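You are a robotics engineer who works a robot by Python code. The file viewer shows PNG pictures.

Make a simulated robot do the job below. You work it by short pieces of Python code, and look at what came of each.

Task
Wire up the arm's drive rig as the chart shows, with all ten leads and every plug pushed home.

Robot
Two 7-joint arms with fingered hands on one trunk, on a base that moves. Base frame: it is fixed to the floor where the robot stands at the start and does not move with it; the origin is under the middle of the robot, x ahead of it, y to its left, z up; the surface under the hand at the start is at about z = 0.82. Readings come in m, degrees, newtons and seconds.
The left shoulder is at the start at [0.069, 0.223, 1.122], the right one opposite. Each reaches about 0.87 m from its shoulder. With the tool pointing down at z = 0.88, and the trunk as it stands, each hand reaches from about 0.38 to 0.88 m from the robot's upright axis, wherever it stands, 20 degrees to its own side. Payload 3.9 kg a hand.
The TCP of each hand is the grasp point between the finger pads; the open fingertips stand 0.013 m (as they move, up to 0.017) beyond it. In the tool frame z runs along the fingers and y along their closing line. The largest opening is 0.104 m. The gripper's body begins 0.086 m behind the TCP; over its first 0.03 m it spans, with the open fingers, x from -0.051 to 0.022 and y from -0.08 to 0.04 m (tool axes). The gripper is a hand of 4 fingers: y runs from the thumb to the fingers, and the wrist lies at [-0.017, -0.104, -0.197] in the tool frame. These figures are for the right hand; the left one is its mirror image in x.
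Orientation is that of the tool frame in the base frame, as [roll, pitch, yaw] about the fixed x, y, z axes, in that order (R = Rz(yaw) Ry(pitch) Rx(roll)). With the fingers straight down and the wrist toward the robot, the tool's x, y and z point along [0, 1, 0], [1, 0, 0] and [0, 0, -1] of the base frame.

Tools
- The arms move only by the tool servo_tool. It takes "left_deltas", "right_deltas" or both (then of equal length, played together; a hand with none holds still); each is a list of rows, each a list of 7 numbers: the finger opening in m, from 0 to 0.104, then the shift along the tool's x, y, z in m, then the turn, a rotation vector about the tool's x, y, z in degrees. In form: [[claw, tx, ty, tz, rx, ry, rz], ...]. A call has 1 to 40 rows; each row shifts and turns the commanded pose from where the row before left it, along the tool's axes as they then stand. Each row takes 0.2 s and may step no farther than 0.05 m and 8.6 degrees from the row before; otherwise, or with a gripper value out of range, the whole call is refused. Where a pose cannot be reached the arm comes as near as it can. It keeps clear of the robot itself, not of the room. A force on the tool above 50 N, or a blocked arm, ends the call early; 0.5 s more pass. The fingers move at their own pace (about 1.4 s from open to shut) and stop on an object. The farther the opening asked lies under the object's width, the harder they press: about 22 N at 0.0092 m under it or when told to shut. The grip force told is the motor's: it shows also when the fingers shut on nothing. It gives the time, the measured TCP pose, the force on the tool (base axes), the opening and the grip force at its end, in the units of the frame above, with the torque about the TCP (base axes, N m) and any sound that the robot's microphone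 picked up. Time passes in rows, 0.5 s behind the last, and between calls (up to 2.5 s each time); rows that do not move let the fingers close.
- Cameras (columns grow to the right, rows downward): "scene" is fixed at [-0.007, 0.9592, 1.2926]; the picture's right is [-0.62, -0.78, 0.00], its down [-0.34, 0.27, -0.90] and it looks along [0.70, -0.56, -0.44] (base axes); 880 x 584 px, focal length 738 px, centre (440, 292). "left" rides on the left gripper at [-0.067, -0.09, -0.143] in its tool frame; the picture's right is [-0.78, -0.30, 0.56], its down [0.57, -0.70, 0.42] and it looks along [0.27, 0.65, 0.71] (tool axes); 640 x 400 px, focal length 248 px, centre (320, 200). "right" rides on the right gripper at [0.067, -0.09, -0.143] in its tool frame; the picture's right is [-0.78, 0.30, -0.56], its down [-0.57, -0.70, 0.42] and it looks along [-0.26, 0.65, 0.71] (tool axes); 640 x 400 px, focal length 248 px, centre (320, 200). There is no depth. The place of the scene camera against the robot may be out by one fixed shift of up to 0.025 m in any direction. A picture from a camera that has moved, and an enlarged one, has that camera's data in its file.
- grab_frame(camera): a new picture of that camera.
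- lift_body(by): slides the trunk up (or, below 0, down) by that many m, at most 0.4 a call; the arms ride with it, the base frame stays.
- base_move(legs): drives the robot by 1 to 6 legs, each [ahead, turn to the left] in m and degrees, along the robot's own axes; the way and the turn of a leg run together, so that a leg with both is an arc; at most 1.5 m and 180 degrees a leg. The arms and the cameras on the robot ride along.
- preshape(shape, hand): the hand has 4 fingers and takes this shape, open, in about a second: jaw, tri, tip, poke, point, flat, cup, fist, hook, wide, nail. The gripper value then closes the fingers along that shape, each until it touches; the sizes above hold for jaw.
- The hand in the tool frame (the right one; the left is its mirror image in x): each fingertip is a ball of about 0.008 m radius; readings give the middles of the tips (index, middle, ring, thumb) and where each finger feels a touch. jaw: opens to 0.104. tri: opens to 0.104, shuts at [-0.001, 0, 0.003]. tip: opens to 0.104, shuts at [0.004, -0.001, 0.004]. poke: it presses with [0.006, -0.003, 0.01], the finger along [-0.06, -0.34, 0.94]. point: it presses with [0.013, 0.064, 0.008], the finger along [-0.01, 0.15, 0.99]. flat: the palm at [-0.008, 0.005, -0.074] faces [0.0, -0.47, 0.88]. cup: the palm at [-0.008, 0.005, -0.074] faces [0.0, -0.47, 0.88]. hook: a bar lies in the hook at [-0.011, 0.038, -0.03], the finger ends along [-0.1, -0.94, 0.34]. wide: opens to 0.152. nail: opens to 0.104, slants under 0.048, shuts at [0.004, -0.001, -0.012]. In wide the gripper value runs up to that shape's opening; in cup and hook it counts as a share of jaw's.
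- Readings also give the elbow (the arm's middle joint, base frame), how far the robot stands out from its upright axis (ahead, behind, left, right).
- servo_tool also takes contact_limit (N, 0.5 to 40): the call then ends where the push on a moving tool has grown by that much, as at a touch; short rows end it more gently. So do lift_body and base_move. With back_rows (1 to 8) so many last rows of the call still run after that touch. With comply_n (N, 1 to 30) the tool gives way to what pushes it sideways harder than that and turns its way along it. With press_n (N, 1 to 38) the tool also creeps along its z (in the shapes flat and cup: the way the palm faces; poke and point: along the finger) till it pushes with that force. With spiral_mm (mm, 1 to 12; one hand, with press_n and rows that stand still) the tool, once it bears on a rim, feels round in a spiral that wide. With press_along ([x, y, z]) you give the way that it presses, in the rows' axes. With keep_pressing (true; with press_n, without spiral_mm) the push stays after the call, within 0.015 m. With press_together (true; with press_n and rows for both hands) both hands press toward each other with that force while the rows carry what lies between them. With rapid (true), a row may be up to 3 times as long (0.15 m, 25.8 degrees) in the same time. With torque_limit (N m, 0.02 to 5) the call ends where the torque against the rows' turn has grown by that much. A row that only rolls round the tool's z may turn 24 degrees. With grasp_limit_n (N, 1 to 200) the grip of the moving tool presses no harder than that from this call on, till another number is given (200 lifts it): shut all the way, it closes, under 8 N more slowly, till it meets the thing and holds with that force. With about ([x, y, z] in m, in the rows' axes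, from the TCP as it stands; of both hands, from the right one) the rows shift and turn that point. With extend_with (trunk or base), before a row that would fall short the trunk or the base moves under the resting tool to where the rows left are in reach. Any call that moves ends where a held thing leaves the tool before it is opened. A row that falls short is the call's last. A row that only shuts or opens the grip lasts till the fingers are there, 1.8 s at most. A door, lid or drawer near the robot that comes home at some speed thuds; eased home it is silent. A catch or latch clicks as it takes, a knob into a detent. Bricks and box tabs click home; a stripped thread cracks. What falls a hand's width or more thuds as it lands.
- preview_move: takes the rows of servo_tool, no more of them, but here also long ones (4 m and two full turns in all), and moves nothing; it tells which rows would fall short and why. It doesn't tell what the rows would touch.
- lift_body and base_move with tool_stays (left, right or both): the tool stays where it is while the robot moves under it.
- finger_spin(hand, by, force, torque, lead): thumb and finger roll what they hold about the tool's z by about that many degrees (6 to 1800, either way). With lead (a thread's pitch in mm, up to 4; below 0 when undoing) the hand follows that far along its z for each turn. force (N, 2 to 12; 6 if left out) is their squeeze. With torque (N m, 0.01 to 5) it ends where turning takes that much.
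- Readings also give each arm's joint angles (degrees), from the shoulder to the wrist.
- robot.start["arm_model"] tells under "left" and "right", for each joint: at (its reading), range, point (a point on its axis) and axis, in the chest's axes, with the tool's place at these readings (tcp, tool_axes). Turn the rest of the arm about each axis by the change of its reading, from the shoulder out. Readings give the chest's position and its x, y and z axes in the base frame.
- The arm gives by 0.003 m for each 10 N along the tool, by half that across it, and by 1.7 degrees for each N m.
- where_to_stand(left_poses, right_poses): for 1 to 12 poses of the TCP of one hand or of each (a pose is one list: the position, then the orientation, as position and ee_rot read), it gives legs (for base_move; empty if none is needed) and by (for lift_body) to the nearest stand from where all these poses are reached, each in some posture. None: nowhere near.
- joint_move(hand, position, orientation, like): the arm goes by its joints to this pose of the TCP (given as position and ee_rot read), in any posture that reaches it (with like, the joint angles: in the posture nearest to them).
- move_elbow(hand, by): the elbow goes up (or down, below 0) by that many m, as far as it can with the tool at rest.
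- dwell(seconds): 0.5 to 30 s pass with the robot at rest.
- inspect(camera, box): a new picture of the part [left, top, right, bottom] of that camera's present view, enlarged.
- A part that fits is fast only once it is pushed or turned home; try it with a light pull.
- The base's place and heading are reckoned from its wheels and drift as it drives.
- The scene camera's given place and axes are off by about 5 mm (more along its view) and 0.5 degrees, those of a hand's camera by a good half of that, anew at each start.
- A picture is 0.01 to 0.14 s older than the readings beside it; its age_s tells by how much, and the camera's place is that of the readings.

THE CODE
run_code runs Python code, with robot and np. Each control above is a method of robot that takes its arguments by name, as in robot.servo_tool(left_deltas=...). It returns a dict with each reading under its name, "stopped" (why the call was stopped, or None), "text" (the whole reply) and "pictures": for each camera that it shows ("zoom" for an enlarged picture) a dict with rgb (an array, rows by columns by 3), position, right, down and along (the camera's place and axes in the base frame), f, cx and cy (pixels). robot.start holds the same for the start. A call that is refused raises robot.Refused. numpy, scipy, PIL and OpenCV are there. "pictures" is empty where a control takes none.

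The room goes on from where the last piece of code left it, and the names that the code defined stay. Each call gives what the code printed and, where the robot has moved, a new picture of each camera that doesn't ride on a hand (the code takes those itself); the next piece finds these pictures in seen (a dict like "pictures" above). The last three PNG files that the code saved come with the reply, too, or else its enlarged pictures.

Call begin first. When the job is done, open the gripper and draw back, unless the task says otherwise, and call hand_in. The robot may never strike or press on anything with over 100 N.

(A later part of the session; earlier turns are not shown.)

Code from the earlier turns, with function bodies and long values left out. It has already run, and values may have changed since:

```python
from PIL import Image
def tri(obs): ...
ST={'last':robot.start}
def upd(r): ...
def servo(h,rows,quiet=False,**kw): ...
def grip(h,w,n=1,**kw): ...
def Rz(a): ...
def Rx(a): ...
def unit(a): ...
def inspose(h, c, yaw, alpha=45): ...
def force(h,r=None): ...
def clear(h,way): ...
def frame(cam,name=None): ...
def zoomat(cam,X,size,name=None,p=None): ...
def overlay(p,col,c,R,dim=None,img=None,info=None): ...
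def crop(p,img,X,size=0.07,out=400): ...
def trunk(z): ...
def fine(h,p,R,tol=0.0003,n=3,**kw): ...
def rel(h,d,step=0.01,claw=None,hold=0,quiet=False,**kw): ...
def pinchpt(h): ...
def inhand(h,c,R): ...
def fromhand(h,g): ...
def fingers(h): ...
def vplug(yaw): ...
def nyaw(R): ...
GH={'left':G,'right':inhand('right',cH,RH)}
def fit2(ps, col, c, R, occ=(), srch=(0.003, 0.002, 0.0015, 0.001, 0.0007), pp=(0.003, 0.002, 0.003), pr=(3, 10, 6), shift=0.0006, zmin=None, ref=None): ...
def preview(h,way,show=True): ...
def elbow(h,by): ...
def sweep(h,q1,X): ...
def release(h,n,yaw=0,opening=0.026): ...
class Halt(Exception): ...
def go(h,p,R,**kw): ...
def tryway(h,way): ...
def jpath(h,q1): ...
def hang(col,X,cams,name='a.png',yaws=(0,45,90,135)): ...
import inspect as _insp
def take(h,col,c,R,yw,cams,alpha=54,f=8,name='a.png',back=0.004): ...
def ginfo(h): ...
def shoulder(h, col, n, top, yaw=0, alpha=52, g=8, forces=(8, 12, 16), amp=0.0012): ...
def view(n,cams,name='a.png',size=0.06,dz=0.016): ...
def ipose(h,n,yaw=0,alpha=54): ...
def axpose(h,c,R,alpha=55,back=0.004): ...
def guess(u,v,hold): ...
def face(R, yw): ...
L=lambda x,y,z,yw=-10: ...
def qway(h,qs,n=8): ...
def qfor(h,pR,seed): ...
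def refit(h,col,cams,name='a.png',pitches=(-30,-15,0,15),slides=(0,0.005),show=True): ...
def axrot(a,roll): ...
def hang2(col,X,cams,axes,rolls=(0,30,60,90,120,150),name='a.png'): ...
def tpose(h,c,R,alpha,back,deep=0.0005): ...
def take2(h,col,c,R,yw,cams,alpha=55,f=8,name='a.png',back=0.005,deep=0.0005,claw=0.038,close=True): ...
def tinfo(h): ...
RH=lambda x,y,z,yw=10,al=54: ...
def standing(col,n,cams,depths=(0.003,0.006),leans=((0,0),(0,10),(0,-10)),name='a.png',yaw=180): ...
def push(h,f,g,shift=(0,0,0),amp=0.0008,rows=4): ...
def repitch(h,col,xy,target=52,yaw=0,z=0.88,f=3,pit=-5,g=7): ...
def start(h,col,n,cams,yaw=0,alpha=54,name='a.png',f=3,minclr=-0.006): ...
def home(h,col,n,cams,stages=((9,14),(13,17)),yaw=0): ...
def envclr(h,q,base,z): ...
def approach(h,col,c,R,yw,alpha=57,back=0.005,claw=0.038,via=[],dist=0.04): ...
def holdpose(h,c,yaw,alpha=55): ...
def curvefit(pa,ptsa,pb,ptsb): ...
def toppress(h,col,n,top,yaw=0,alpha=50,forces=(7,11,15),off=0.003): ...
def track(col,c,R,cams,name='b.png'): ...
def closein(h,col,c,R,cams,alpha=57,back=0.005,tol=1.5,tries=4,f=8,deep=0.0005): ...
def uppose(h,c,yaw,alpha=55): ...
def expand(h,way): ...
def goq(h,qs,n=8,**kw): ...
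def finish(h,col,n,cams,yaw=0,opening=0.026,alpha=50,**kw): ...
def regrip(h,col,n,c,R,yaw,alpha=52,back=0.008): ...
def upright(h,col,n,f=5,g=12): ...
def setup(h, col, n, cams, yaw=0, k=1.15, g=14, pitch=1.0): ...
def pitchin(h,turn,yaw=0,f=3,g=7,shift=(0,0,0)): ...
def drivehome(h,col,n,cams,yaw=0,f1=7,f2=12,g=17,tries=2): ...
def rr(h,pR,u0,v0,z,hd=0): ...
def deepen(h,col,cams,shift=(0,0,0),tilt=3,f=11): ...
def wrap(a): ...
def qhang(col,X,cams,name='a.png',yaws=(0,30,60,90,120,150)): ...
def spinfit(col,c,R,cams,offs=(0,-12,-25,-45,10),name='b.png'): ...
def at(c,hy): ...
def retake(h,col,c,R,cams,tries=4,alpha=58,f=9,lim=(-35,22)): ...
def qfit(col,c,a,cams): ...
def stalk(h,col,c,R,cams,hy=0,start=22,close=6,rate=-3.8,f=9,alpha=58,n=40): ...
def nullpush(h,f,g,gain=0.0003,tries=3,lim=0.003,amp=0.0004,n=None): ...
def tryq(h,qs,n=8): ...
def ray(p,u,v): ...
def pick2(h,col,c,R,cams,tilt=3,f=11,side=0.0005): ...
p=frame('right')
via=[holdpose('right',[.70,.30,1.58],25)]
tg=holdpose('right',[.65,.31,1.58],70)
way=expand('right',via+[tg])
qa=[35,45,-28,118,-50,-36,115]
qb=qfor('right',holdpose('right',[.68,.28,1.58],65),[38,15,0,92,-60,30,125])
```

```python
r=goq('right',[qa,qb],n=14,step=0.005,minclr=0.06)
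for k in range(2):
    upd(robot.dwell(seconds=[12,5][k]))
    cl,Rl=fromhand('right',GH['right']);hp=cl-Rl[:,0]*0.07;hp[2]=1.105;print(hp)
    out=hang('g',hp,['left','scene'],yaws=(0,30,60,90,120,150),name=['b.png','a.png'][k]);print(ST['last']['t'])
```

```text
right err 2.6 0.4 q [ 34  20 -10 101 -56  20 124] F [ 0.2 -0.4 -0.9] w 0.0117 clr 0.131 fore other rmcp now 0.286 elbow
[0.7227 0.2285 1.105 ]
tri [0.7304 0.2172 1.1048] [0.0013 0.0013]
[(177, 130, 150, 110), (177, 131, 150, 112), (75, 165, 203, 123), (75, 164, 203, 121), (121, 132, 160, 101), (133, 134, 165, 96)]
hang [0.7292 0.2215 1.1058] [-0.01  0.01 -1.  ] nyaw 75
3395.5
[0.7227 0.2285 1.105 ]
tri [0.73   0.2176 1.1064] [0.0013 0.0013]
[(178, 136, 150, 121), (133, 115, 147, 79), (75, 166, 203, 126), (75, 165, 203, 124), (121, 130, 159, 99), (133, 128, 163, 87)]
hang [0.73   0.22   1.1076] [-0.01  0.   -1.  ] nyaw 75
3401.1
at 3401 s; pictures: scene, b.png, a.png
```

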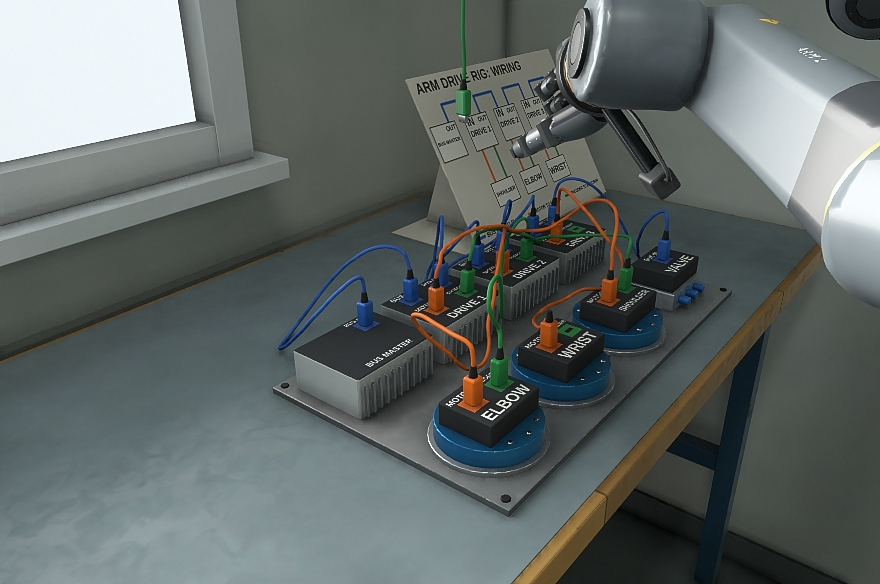

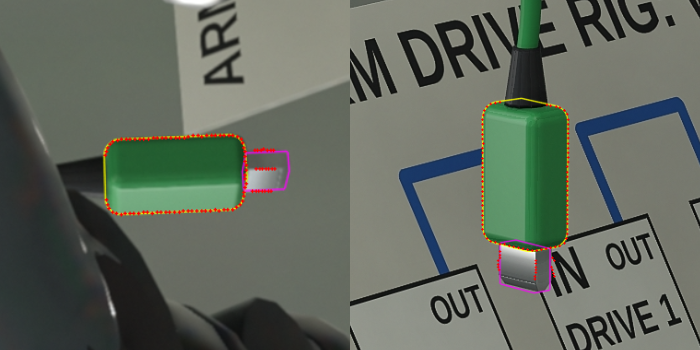

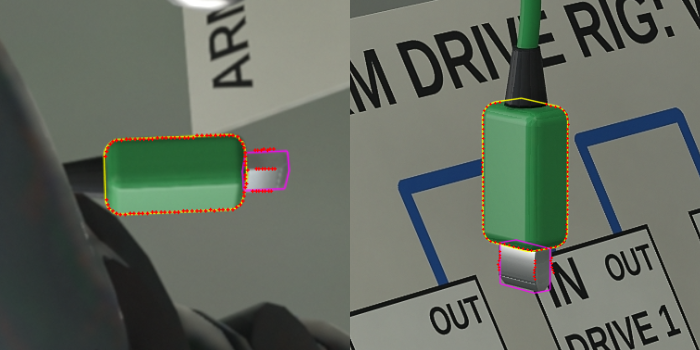

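```python
c,R=out;h='left';hy=-15
def at(c,hy,deep=0.0,h='left'): return tpose(h,c,vplug(hy+180),58,0.005,deep)
go(h,*at(c,hy,-0.04),step=0.012,claw=0.036,show=False)
go(h,*at(c,hy,-0.002),step=0.006)
for k in range(2):
    c,R,info=track('g',c,R,['left','scene'],'b.png');fine(h,*at(c,hy),tol=0.0006,n=1)
r=grip(h,0,3,grasp_limit_n=6)
way=[at(c,y) for y in np.linspace(-15,-70,12)[1:]];w2=expand(h,way);print(preview(h,w2,show=False)['text'][:100],clear(h,w2))
X=c;Image.fromarray(np.hstack([crop(p,p['rgb'],X,0.06,400) for p in (zoomat(k,X,147 if k=='scene' else 110) for k in ('left','scene'))])).save('a.png')
```

```text
left err 2.5 0.3 q [ 27  22 -49  93  28 -18 -51] F [-0.2  0.4 -0.2] w 0.0356 clr 0.177 palm other fore now 0.18 cam
plug [0.7296 0.2204 1.1052] [-0.02  0.   -1.  ] 77 155 / 172
plug [0.7306 0.2193 1.107 ] [-0.02 -0.   -1.  ] 78 146 / 159
left p [0.7285 0.2192 1.1175] F [-0.  -0.1  0.1] w 0.0029 g 6.3 i--t stop  {}
every row is in reach
left fingertips at the last pose, as now bent (base frame): [[0.649, 0.383, 1. ((np.float64(0.176), 'cam', 'plugs', 9, 11), (array([  72.976 ,    8.4112, -146.    ,   18.8536,   52.0694,   84.238 ,   -3.9618]), np.float64(0.003285975086507316)))
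at 3411 s; pictures: scene, b.png, a.png
```

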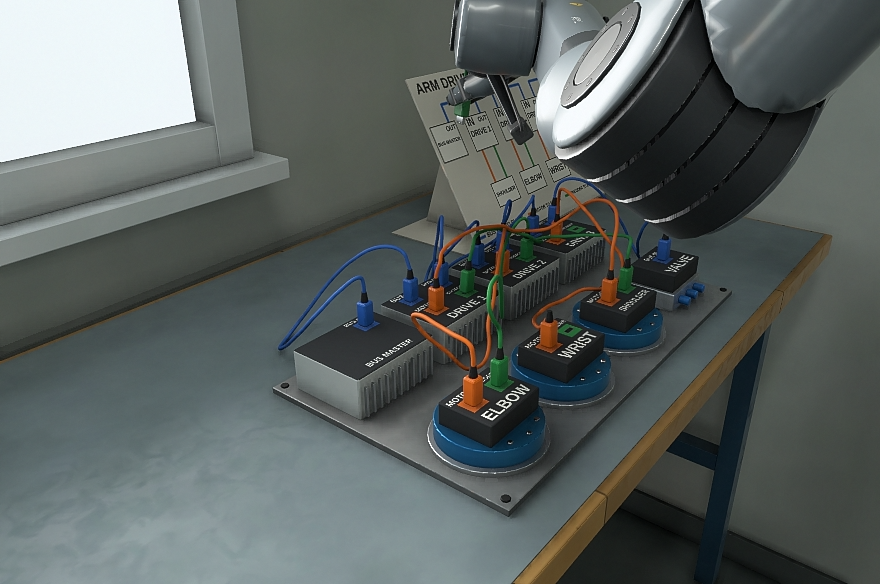

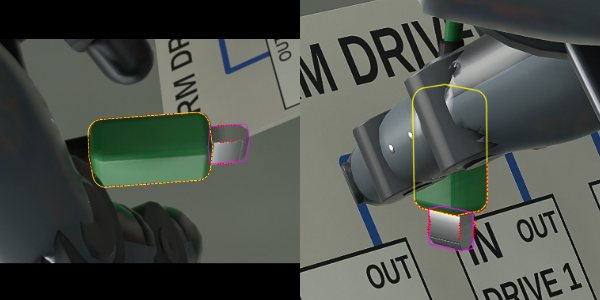

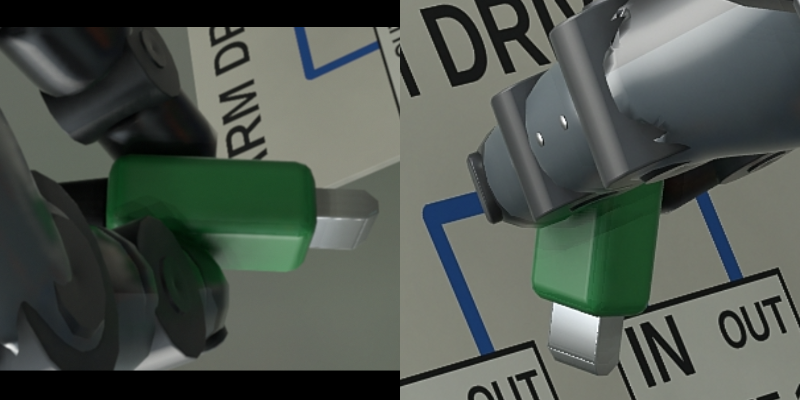

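```python
way=[at(c,y) for y in np.linspace(-15,-62,10)[1:]]
go(h,*way[-1],via=way[:-1],step=0.006)
upd(robot.dwell(seconds=2))
servo(h,[[w,0,0,0,0,0,0] for w in (0.010,0.013,0.016,0.020,0.026,0.036,0.036)],quiet=True)
go(h,*at(c,-62,-0.045),step=0.008,show=False)
way=[at(c,y,-0.055) for y in np.linspace(-62,10,8)[1:]]
go(h,*way[-1],via=way[:-1],step=0.015)
for k in range(2):
    upd(robot.dwell(seconds=4))
    out=hang('g',c,['left','scene'],yaws=(0,30,60,90,120,150),name=['b.png','a.png'][k]);print(ST['last']['t'])
```

```text
left err 1.0 0.3 q [  79   22 -129   48   42   66  -11] F [ 0.4  0.1 -0.3] w 0.003 clr 0.177 cam plugs now 0.179 cam
left err 1.6 0.2 q [ 18  12 -55  91 -40 -36   8] F [-0.2 -0.1 -0.3] w 0.032 clr 0.119 fore other fore now 0.191 cam
not found [None, array([448.424 , 296.4311])]
3430.6
not found [None, array([447.6509, 294.2204])]
3434.6
at 3435 s; pictures: scene, b.png, a.png
```

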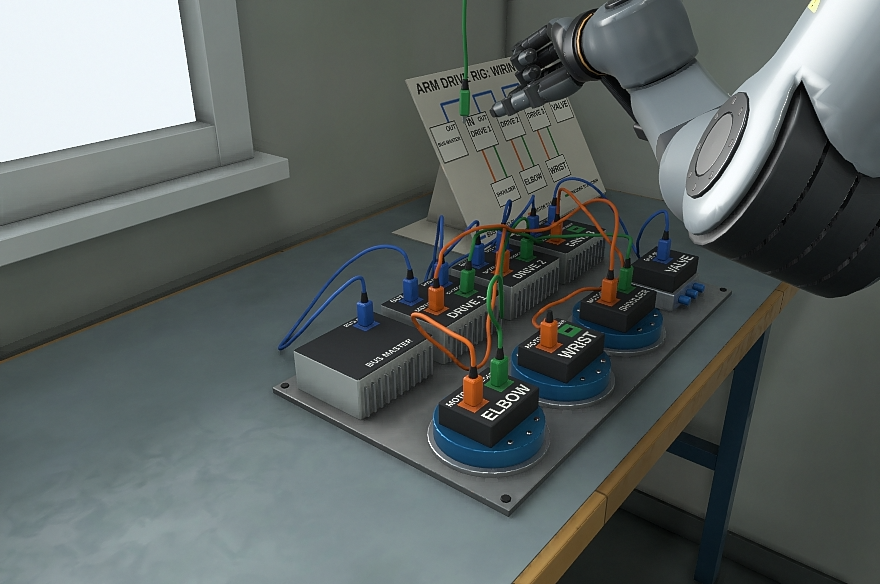

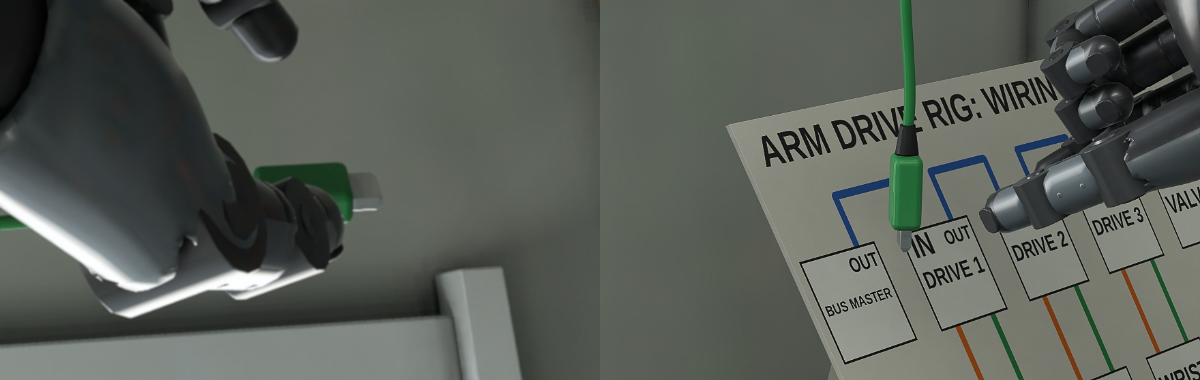

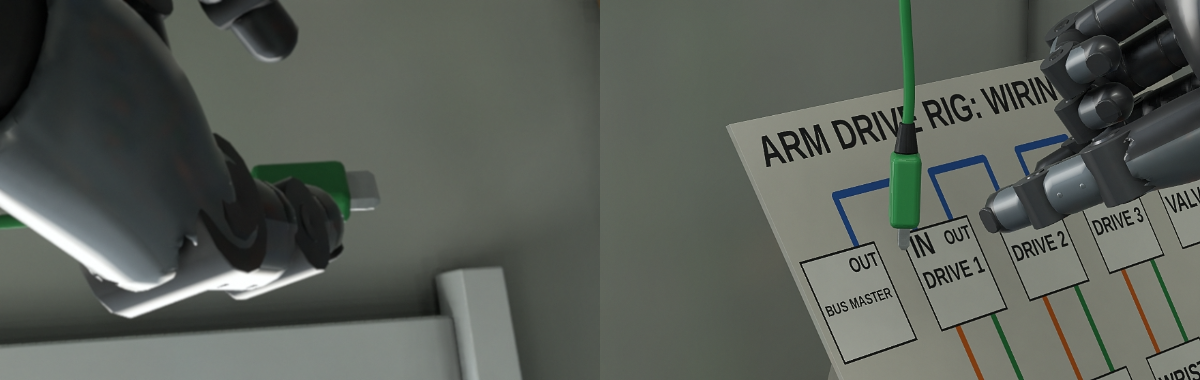

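```python
go(h,*at(c,25,-0.012),step=0.008,claw=0.036,minclr=0.05)
c,R,info=spinfit('g',c,vplug(215),['left','scene'],offs=(0,-12,12));print(c,wrap(nyaw(R)),info['n'],info['of'])
if R[:,2]@[1,0,0]>0: R=R@Rx(180)
way=expand(h,[tpose(h,c,R,58,0.005,0.0)]);print(preview(h,way,show=False)['text'][:60],clear(h,way))
```

```text
left err 1.1 0.3 q [ 29   8 -58  78 -44 -50  24] F [-0.1 -0.2  0.1] w 0.032 clr 0.112 wrist other fore now 0.183 cam
[0.7254 0.2224 1.1072] 39.091676291773496 123 158
every row is in reach
left fingertips at the last pose, as n ((np.float64(0.083), 'wrist', 'other fore', 1, 2), (array([ 31.0919,  -0.9021, -56.3321,  67.0718, -51.4086, -61.5466,  32.038 ]), np.float64(5.684571393116977e-05)))
at 3437 s; pictures: scene, b.png
```

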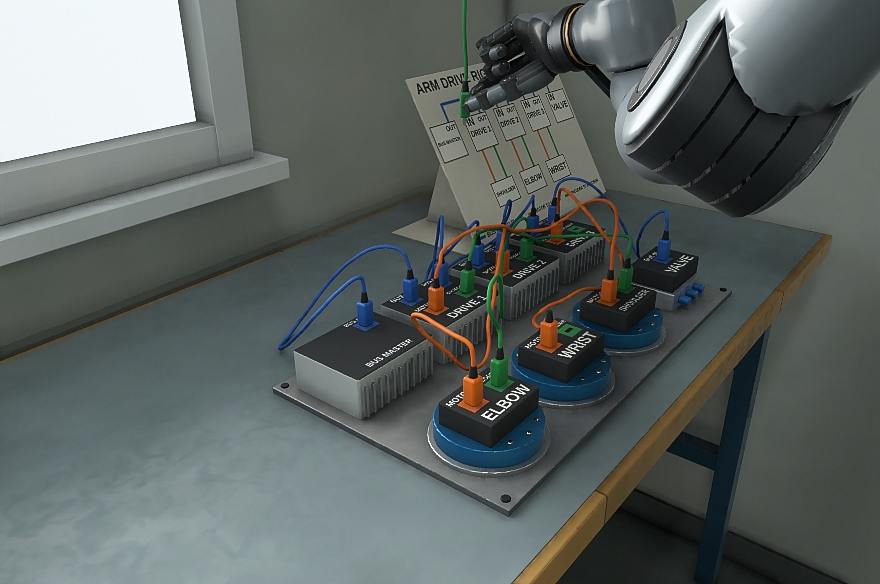

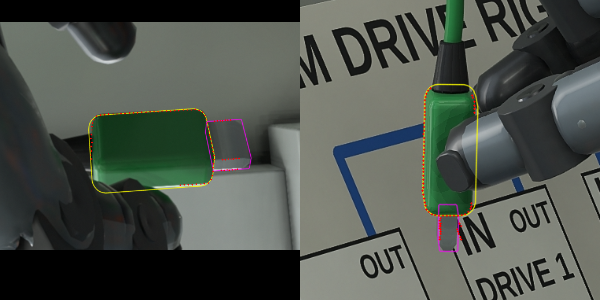

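```python
go(h,*tpose(h,c,R,58,0.005,-0.003),step=0.006,minclr=0.05,show=False)
out=closein(h,'g',c,R,['left','scene'],alpha=58,deep=0.0,f=9,tol=1.2)
print(out if out is True else 'not closed')
```

```text
plug [0.7276 0.2201 1.1073] [-0.   -0.01 -1.  ] -142 168 / 185
off [-0.1  3.1 -0.9]
plug [0.7271 0.2204 1.1068] [-0.01 -0.01 -1.  ] -143 147 / 173
off [ 2.1 -0.1  0.2]
left p [0.7269 0.22   1.1189] F [ 0. -0. -0.] w 0.01 g 9.1 i--t stop  {}
tip [0.7247 0.2204 1.108 ] axis [-0.038  0.046 -0.998] nyaw -160.6 79 / 106 sd [0.7 0.2 0.2 0.4 0.8 1.4] shift [ 0.2 -0.8] align []
left alpha 58.0 side tilt -3.4 normal vs closing -18.3 pinch in plug [-5.9  0.6 -2.4]
contacts in plug [array([-6.4,  8.9, -6.5]), array([-5.5, -7.8,  0.4])]
True
at 3443 s; pictures: scene, b.png, a.png
```

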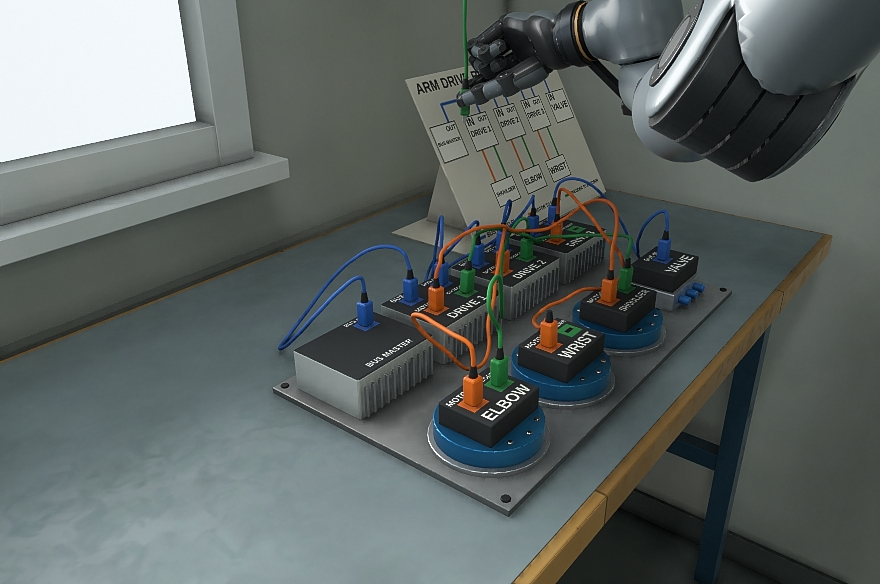

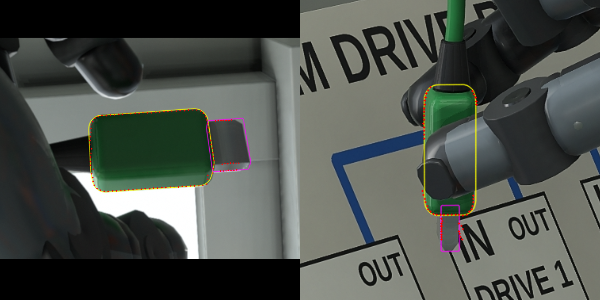

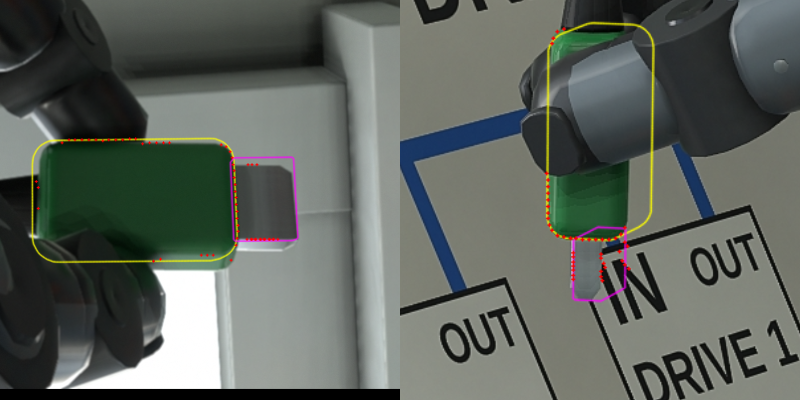

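```python
GH[h]=inhand(h,np.array([0.7262,0.2220,1.1068]),Rz(0)@vplug(217))
i,t=pinchpt(h);pin=(i+t)/2
r=go(h,*inspose(h,pin+[-0.01,0.01,0.02],5,58),step=0.008)
c,R=refit(h,'g',['left','scene'],pitches=(-8,0,8),slides=(0,));tinfo(h)
```

```text
left err 1.5 0.2 q [ 30  24 -60  91 -29 -32  15] F [-0.2 -0.  -0.1] w 0.0107 clr 0.11 wrist other fore now 0.195 cam
[108, 108, 64]
left alpha 58.6 side tilt -3.5 normal vs closing -0.4 pinch in plug [-6.3  0.1 -1. ]
contacts in plug [array([-6.3,  8.7, -1.1]), array([-6.2, -8.7, -0.6])]
at 3446 s; pictures: scene, a.png
```

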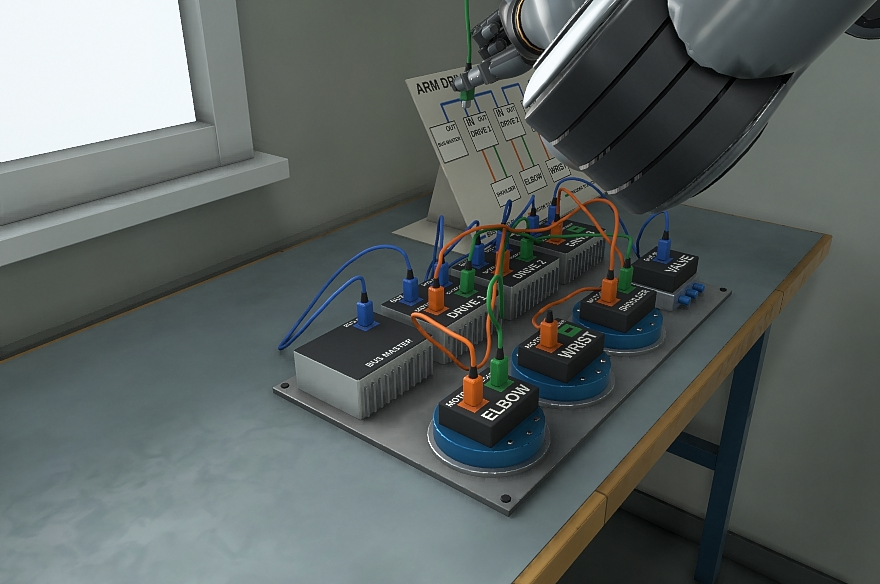

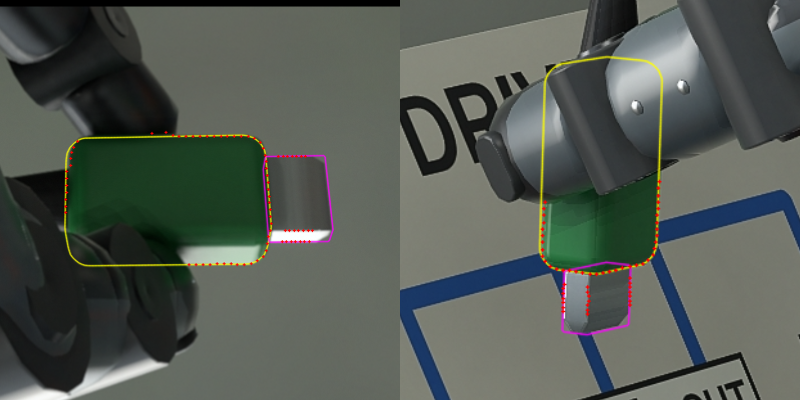

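```python
r=go('left',*L(.69,.28,1.19,-5),step=0.012)
for via in ([holdpose('right',[.69,.20,1.56],15)],[holdpose('right',[.69,.12,1.52],30)],[]):
    tg=RH(.70,.04,1.36,5,56)
    way=expand('right',via+[tg]);t=preview('right',way,show=False)['text'];print(t[:150].split('\n')[0],clear('right',way))
    if t.startswith('every'): break
r=go('right',*tg,via=via,step=0.012,minclr=0.05)
```

```text
left err 2.3 0.5 q [ 38  47 -63 112  -4 -28   9] F [ 0.3  0.2 -0.1] w 0.011 clr 0.143 palm other fore now 0.27 cam
every row is in reach ((np.float64(0.119), 'fore', 'other palm', 5, 18), (array([ 57.9125, 103.775 , -73.2144, 118.163 ,  17.9065,  15.1201,  17.3134]), np.float64(0.00029969307486570247)))
right err 0.8 0.2 q [ 67 104 -82 119  21  15  14] F [-0.1 -0.   0.1] w 0.0122 clr 0.119 fore other palm now 0.204 elbow
at 3458 s; pictures: scene
```

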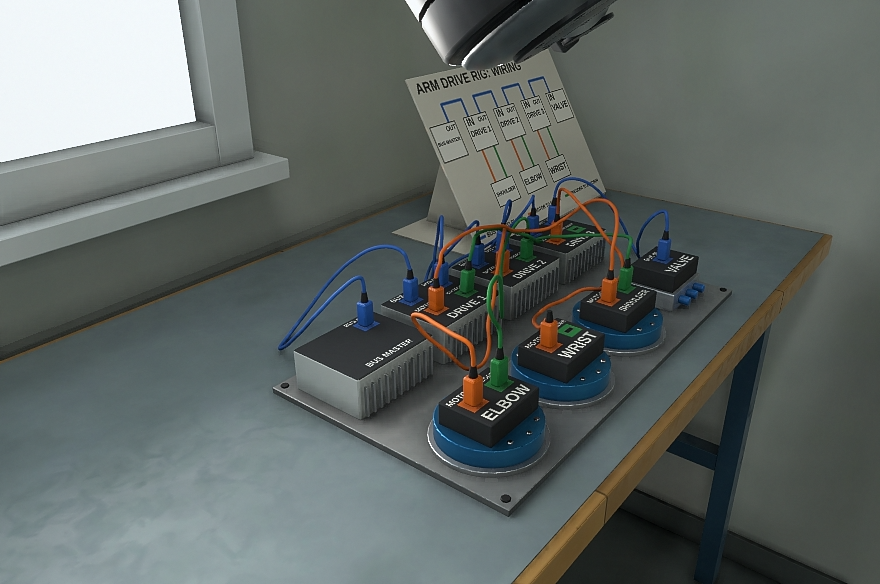

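```python
r=go('left',*L(.69,.31,1.31,-5),step=0.012)
r=go('right',*RH(.69,-.02,1.19,0,56),step=0.012)
trunk(1.33)
r=go('left',*L(.69,.25,1.19,-5),step=0.012)
h='right';n='D3_enc'
c,R=refit(h,'g',['right','left','scene'],pitches=(-10,0,10),slides=(0,));tinfo(h)
p=frame('left');Image.fromarray(p['rgb']).resize((960,600)).save('b.png')
```

```text
left err 2.5 0.3 q [ 52  63 -62 126  14 -33  10] F [-0.  -0.  -0.1] w 0.0125 clr 0.184 mcp other mcp now 0.32 elbow
right err 2.4 0.3 q [ 32  95 -65 116  62  17 -40] F [ 0.1  0.3 -0.2] w 0.0113 clr 0.167 elbow wallR now 0.195 elbow
chest [0.0939 0.3038 1.3352] None
left err 1.8 0.4 q [ 55  50 -65 120  11 -39  10] F [-0.  -0.4  0.1] w 0.0125 clr 0.205 mcp other mcp now 0.267 cam
[131, 131, 147]
right alpha 63.0 side tilt 2.8 normal vs closing -1.4 pinch in plug [-6.2  0.3  4.9]
contacts in plug [array([-5.5, -7.9,  4.1]), array([-6.3,  9. ,  5.6])]
at 3469 s; pictures: scene, a.png, b.png
```

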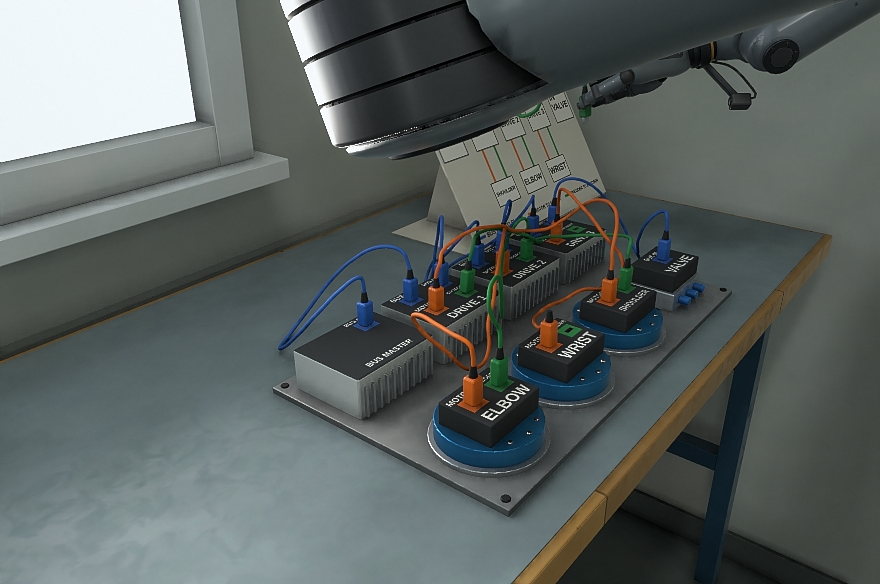

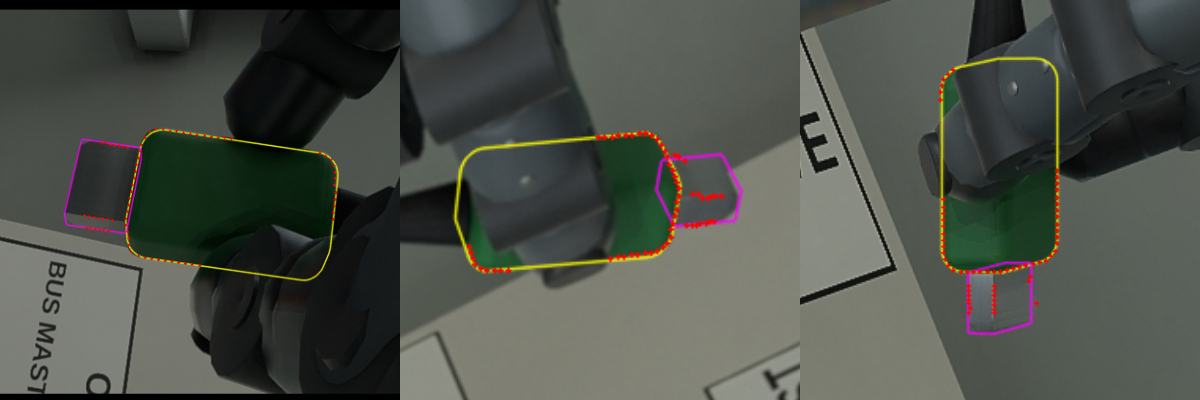

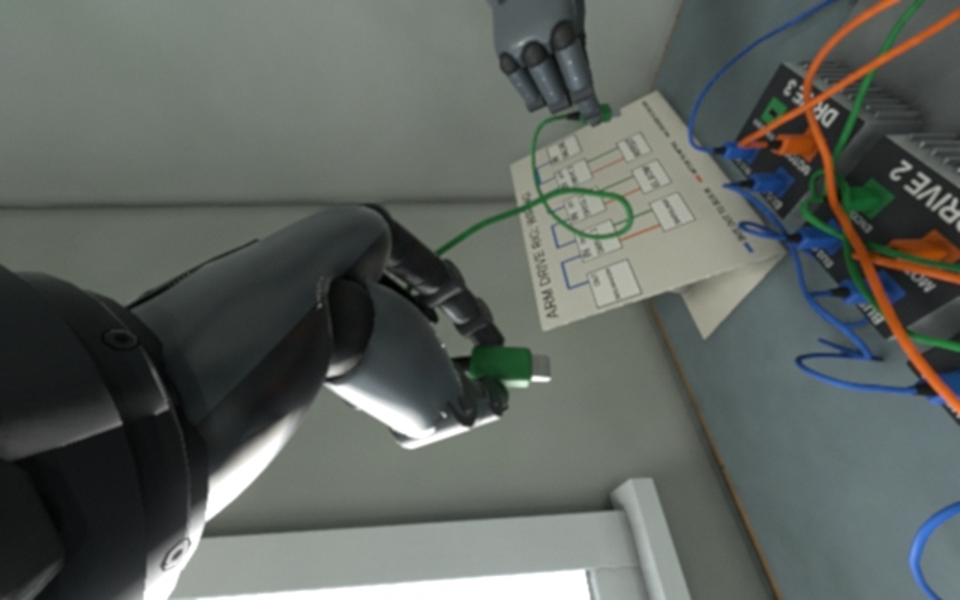

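```python
trunk(1.45)
r=go('right',*RH(.69,.05,1.26,10,56),step=0.012)
r=go('left',*L(.69,.31,1.42,-5),step=0.012)
r=go('left',*holdpose('left',[.70,.27,1.575],-35),step=0.01)
r=go('right',*RH(.70,.26,1.19,15,58),step=0.01)
p=frame('left');Image.fromarray(p['rgb']).resize((960,600)).save('b.png')
print(ST['last']['right_grip_width'],force('right'),force('left'))
```

```text
chest [0.0933 0.3045 1.4492] None
right err 2.1 0.2 q [ 48  97 -75 118  36  18 -12] F [-0.   0.2  0.3] w 0.0113 clr 0.126 mcp other mcp now 0.2 elbow
left err 2.2 0.4 q [ 68  68 -59 128  38 -38   4] F [0.2 0.2 0.6] w 0.011 clr 0.149 mcp other mcp now 0.343 elbow
left err 1.5 0.3 q [ 28  -8 -20 112 -31 -16  49] F [-0.2 -0.6 -1.1] w 0.0109 clr 0.229 fore other mcp now 0.278 elbow
right err 1.5 0.2 q [ 30  54 -53 114  33 -13 -34] F [ 0.2 -0.4  0.7] w 0.0125 clr 0.134 palm other fore now 0.251 cam
0.0125 [ 0.1763 -0.3557  0.68  ] [-0.1165 -0.0111 -1.25  ]
at 3488 s; pictures: scene, b.png
```

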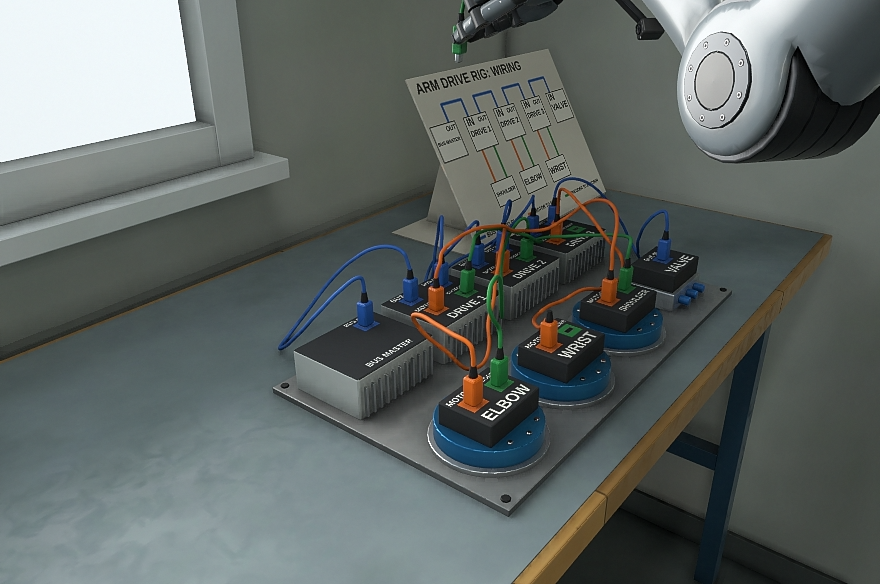

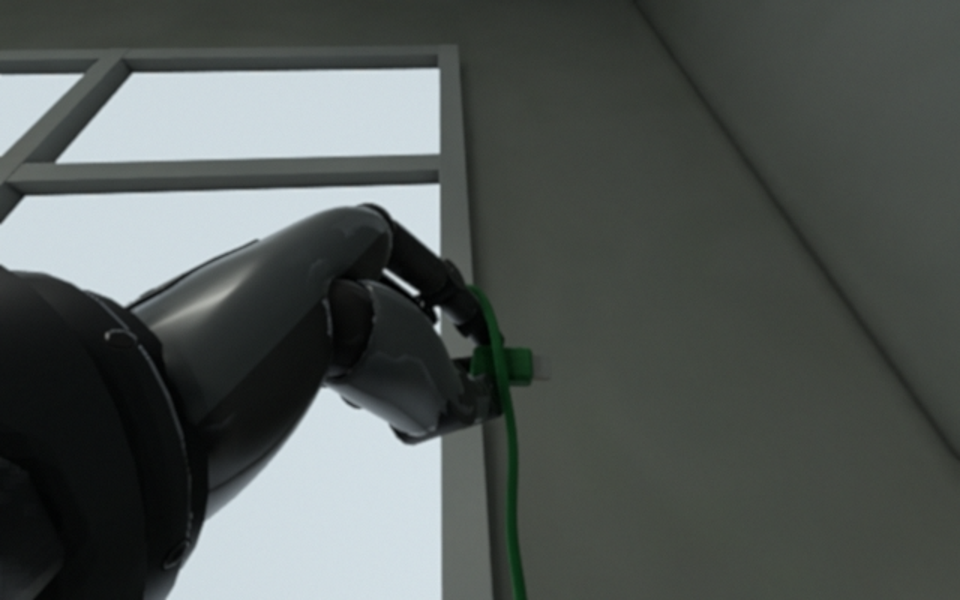

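```python
trunk(1.37)
h='right'
c,R=fromhand(h,GH[h])
r=rel(h,[-0.012,0.005,0.006],step=0.003,hold=2)
servo(h,[[w,0,0,0,0,0,0] for w in (0.016,0.020,0.026,0.036,0.036)],quiet=True)
r=rel(h,[-0.04,-0.012,0.0],step=0.008,quiet=True)
for k in range(2):
    upd(robot.dwell(seconds=[8,4][k]))
    out=hang('g',[0.69,0.265,1.11],['right','scene'],yaws=(0,30,60,90,120,150),name=['b.png','a.png'][k]);print(ST['last']['t'])
```

```text
chest [0.0935 0.3048 1.3696] None
right p [0.688  0.2646 1.1225] F [-0.2  0.2  0.4] w 0.0125 g 5.9 i--t stop  {}
not found [None, array([514.4509, 248.1043])]
3505.2
not found [None, array([513.8042, 248.5753])]
3509.2
at 3509 s; pictures: scene, b.png, a.png
```

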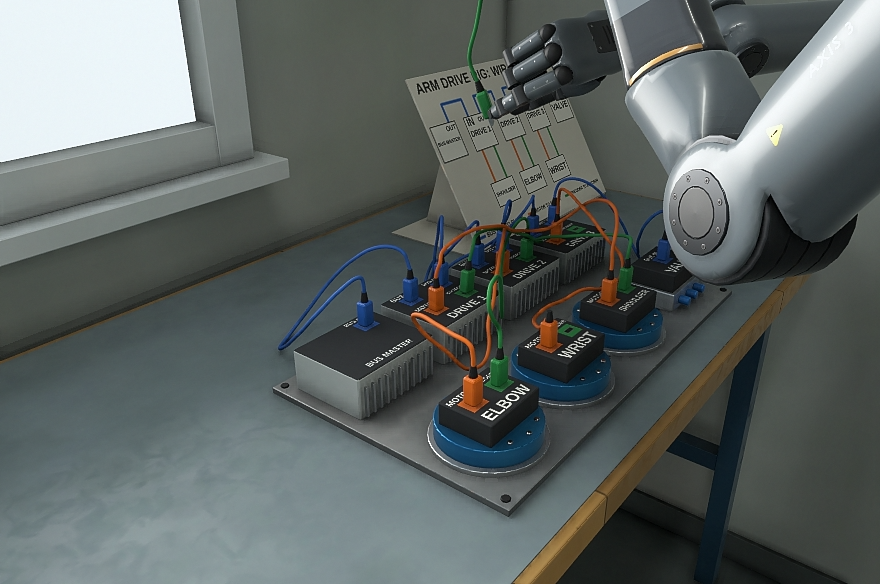

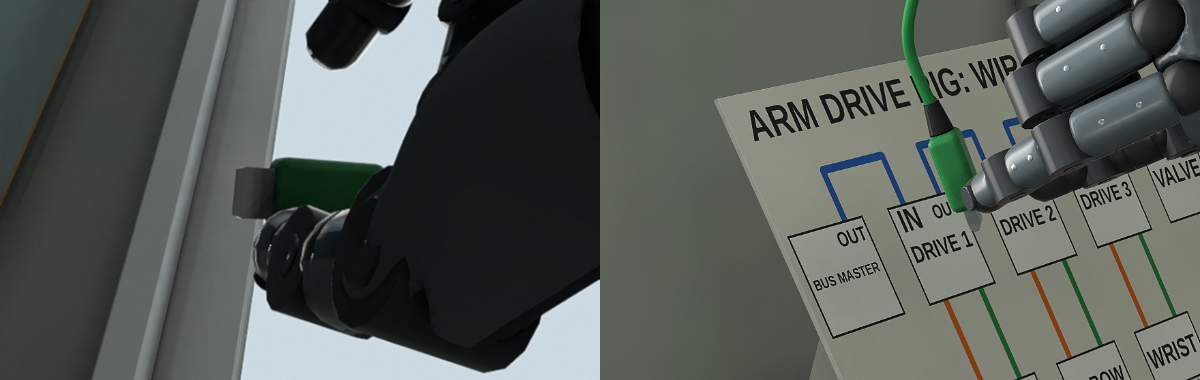

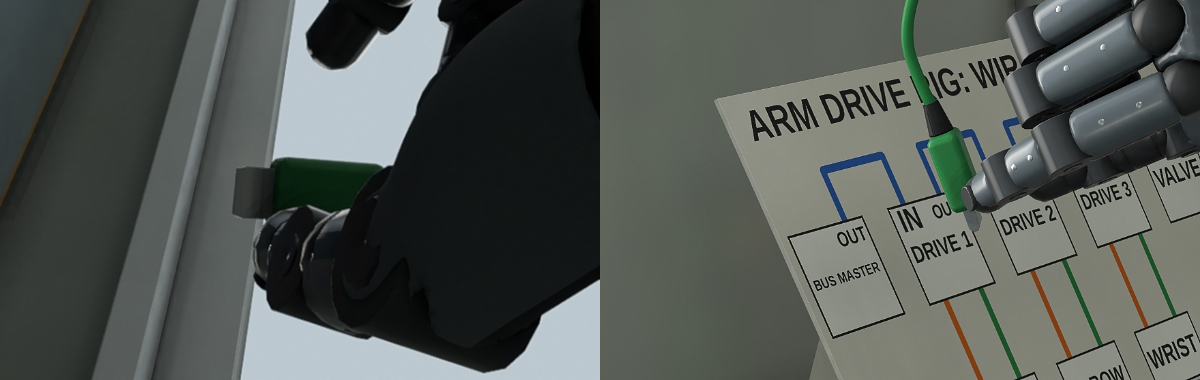

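```python
r=elbow('left',0.10)
r=rel(h,[0,-0.018,0.012],step=0.008,quiet=True);upd(robot.dwell(seconds=3))
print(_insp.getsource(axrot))
out=hang2('g',[0.685,0.245,1.115],['right','scene'],axes=[unit(np.array([-0.25,-0.22,-0.94]))],rolls=(0,30,60,90,120,150))
```

```text
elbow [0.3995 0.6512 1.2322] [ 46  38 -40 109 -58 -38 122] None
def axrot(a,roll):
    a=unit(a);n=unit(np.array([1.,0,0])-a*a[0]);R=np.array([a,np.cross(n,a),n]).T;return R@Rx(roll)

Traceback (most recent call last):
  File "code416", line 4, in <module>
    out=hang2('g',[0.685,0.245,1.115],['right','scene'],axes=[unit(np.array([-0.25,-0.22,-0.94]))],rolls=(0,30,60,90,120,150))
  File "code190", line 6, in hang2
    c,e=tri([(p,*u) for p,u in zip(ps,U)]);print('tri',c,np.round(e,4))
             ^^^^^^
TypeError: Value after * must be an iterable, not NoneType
at 3515 s; pictures: scene, 4809_zoom.png, 4810_zoom.png
```

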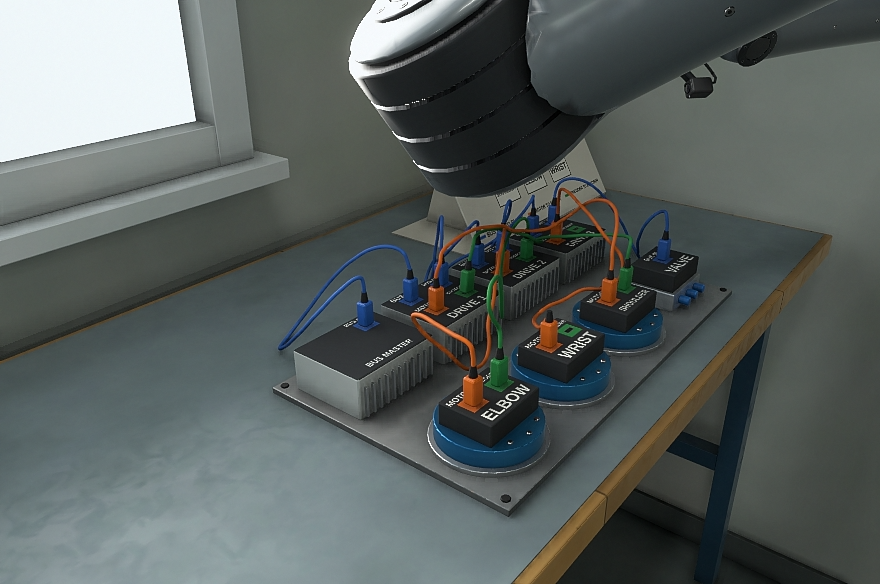

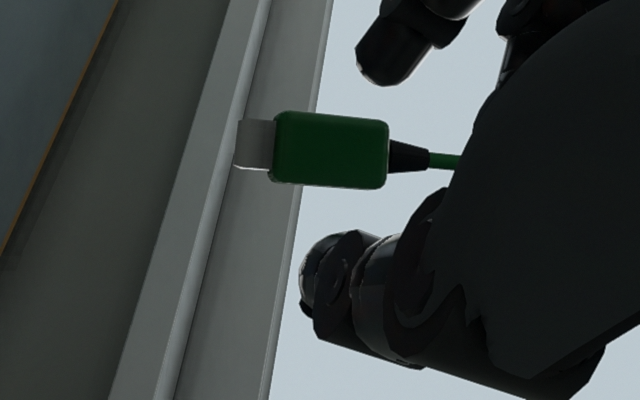

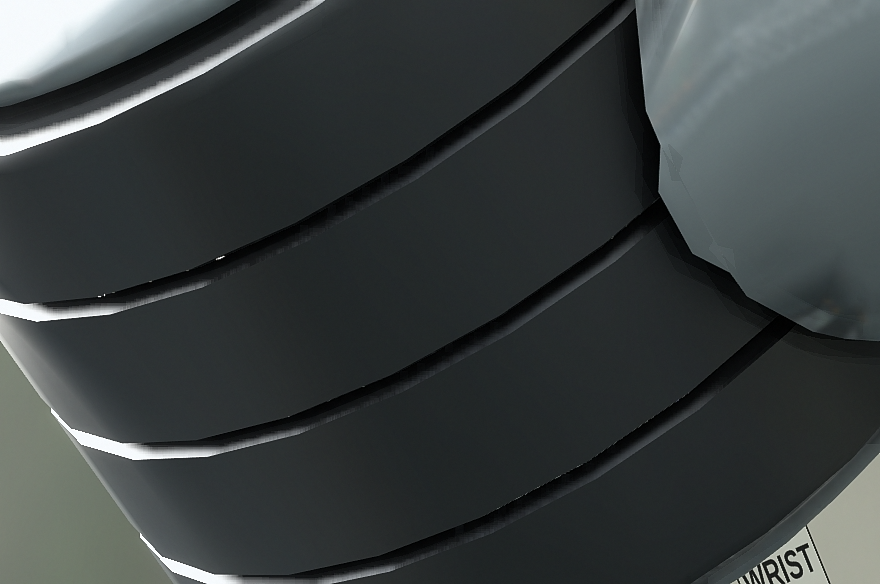

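```python
r=elbow('left',0.10);upd(robot.dwell(seconds=3))
out=hang2('g',[0.685,0.245,1.115],['right','scene'],axes=[unit(np.array([-0.25,-0.22,-0.94]))],rolls=(0,30,60,90,120,150))
```

```text
elbow [0.4132 0.6924 1.3257] [ 62  53 -58 110 -53 -52 138] None
Traceback (most recent call last):
  File "code417", line 2, in <module>
    out=hang2('g',[0.685,0.245,1.115],['right','scene'],axes=[unit(np.array([-0.25,-0.22,-0.94]))],rolls=(0,30,60,90,120,150))
  File "code190", line 6, in hang2
    c,e=tri([(p,*u) for p,u in zip(ps,U)]);print('tri',c,np.round(e,4))
             ^^^^^^
TypeError: Value after * must be an iterable, not NoneType
at 3519 s; pictures: scene, 4815_zoom.png, 4816_zoom.png
```

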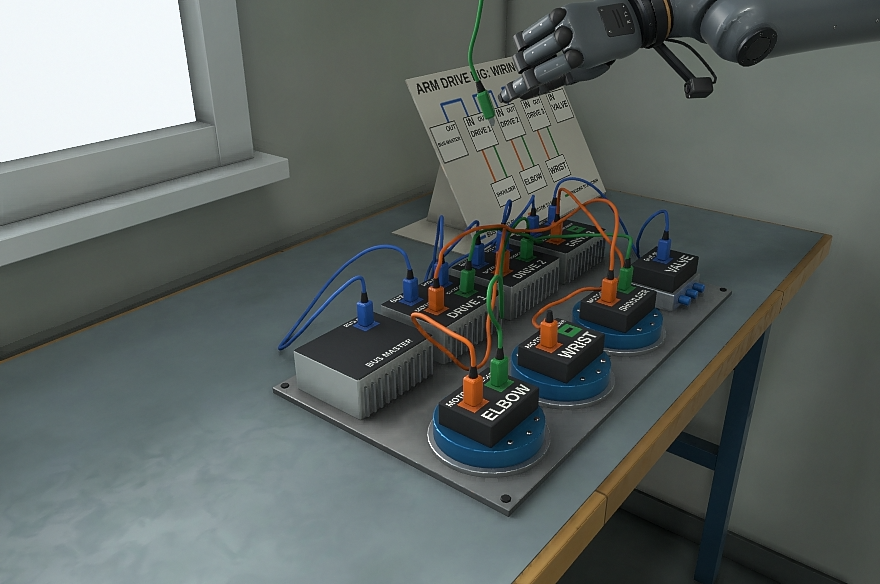

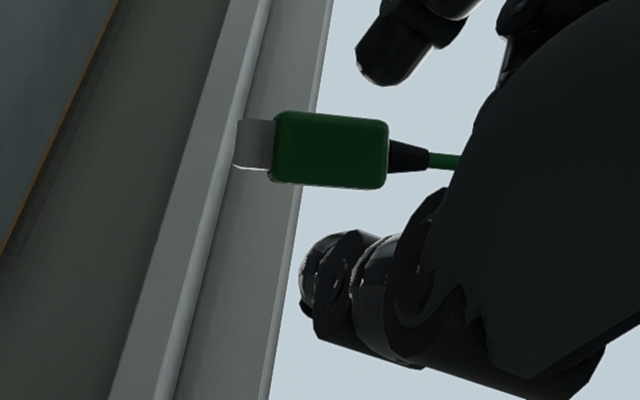

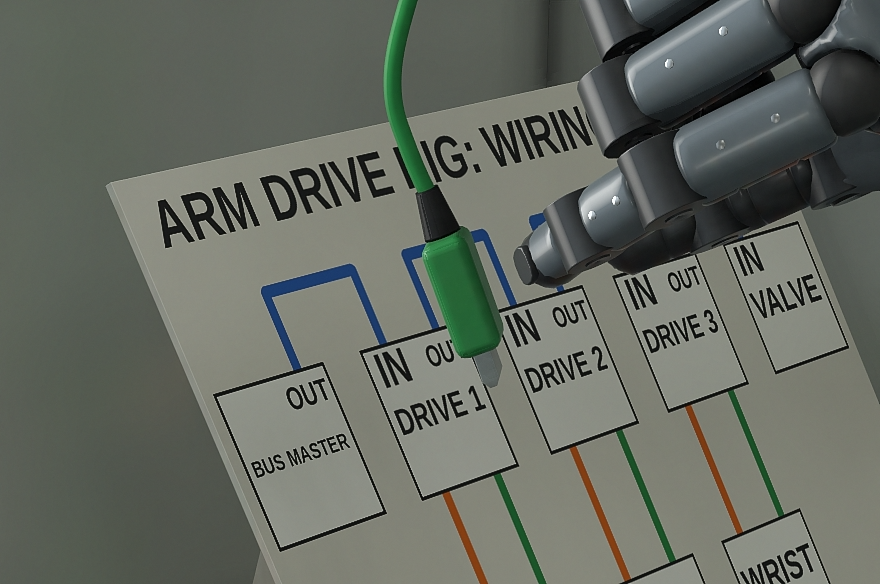

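```python
X=np.array([0.685,0.245,1.115]);ps=[zoomat(k,X,200) for k in ('right','scene')]
c,e=tri([(ps[0],329,150),(ps[1],463,292)]);tp,e2=tri([(ps[0],236,144),(ps[1],491,385)]);bt,e3=tri([(ps[0],428,158),(ps[1],427,190)]);a=unit(tp-bt);print(c,e,a,np.linalg.norm(tp-bt))
ps=[zoomat(k,c,147 if k=='scene' else 110) for k in ('right','scene')];occ=fingers('left')+fingers('right');o=[]
for y in (0,20,40,140,160):
    c1,R1,info=fit2(ps,'g',c,axrot(a,y),occ,(0.002,0.002,0.0015,0.001,0.0007),(0.002,0.002,0.002),(30,10,10),0.0005,0)
    o.append((info['n']*2-info['of'],c1,R1,info))
print([(round(nyaw(x[2])),x[3]['n'],x[3]['of']) for x in o]);_,c,R,info=max(o,key=lambda x:x[0]);print(c,R.round(2))
Image.fromarray(np.hstack([crop(p,overlay(p,'g',c,R,info=info),c,0.06,400) for p in info['ps']])).save('a.png')
```

```text
[0.6733 0.2522 1.1171] [0.0002011878964302584, 0.00020118789643023893] [-0.2742 -0.1868 -0.9434] 0.05114237108158998
[(-25, 85, 121), (-23, 79, 118), (-23, 81, 115), (-139, 133, 154), (-141, 144, 160)]
[0.6743 0.2531 1.1166] [[-0.31  0.62 -0.72]
 [-0.2  -0.78 -0.59]
 [-0.93 -0.04  0.36]]
at 3519 s; pictures: a.png
```

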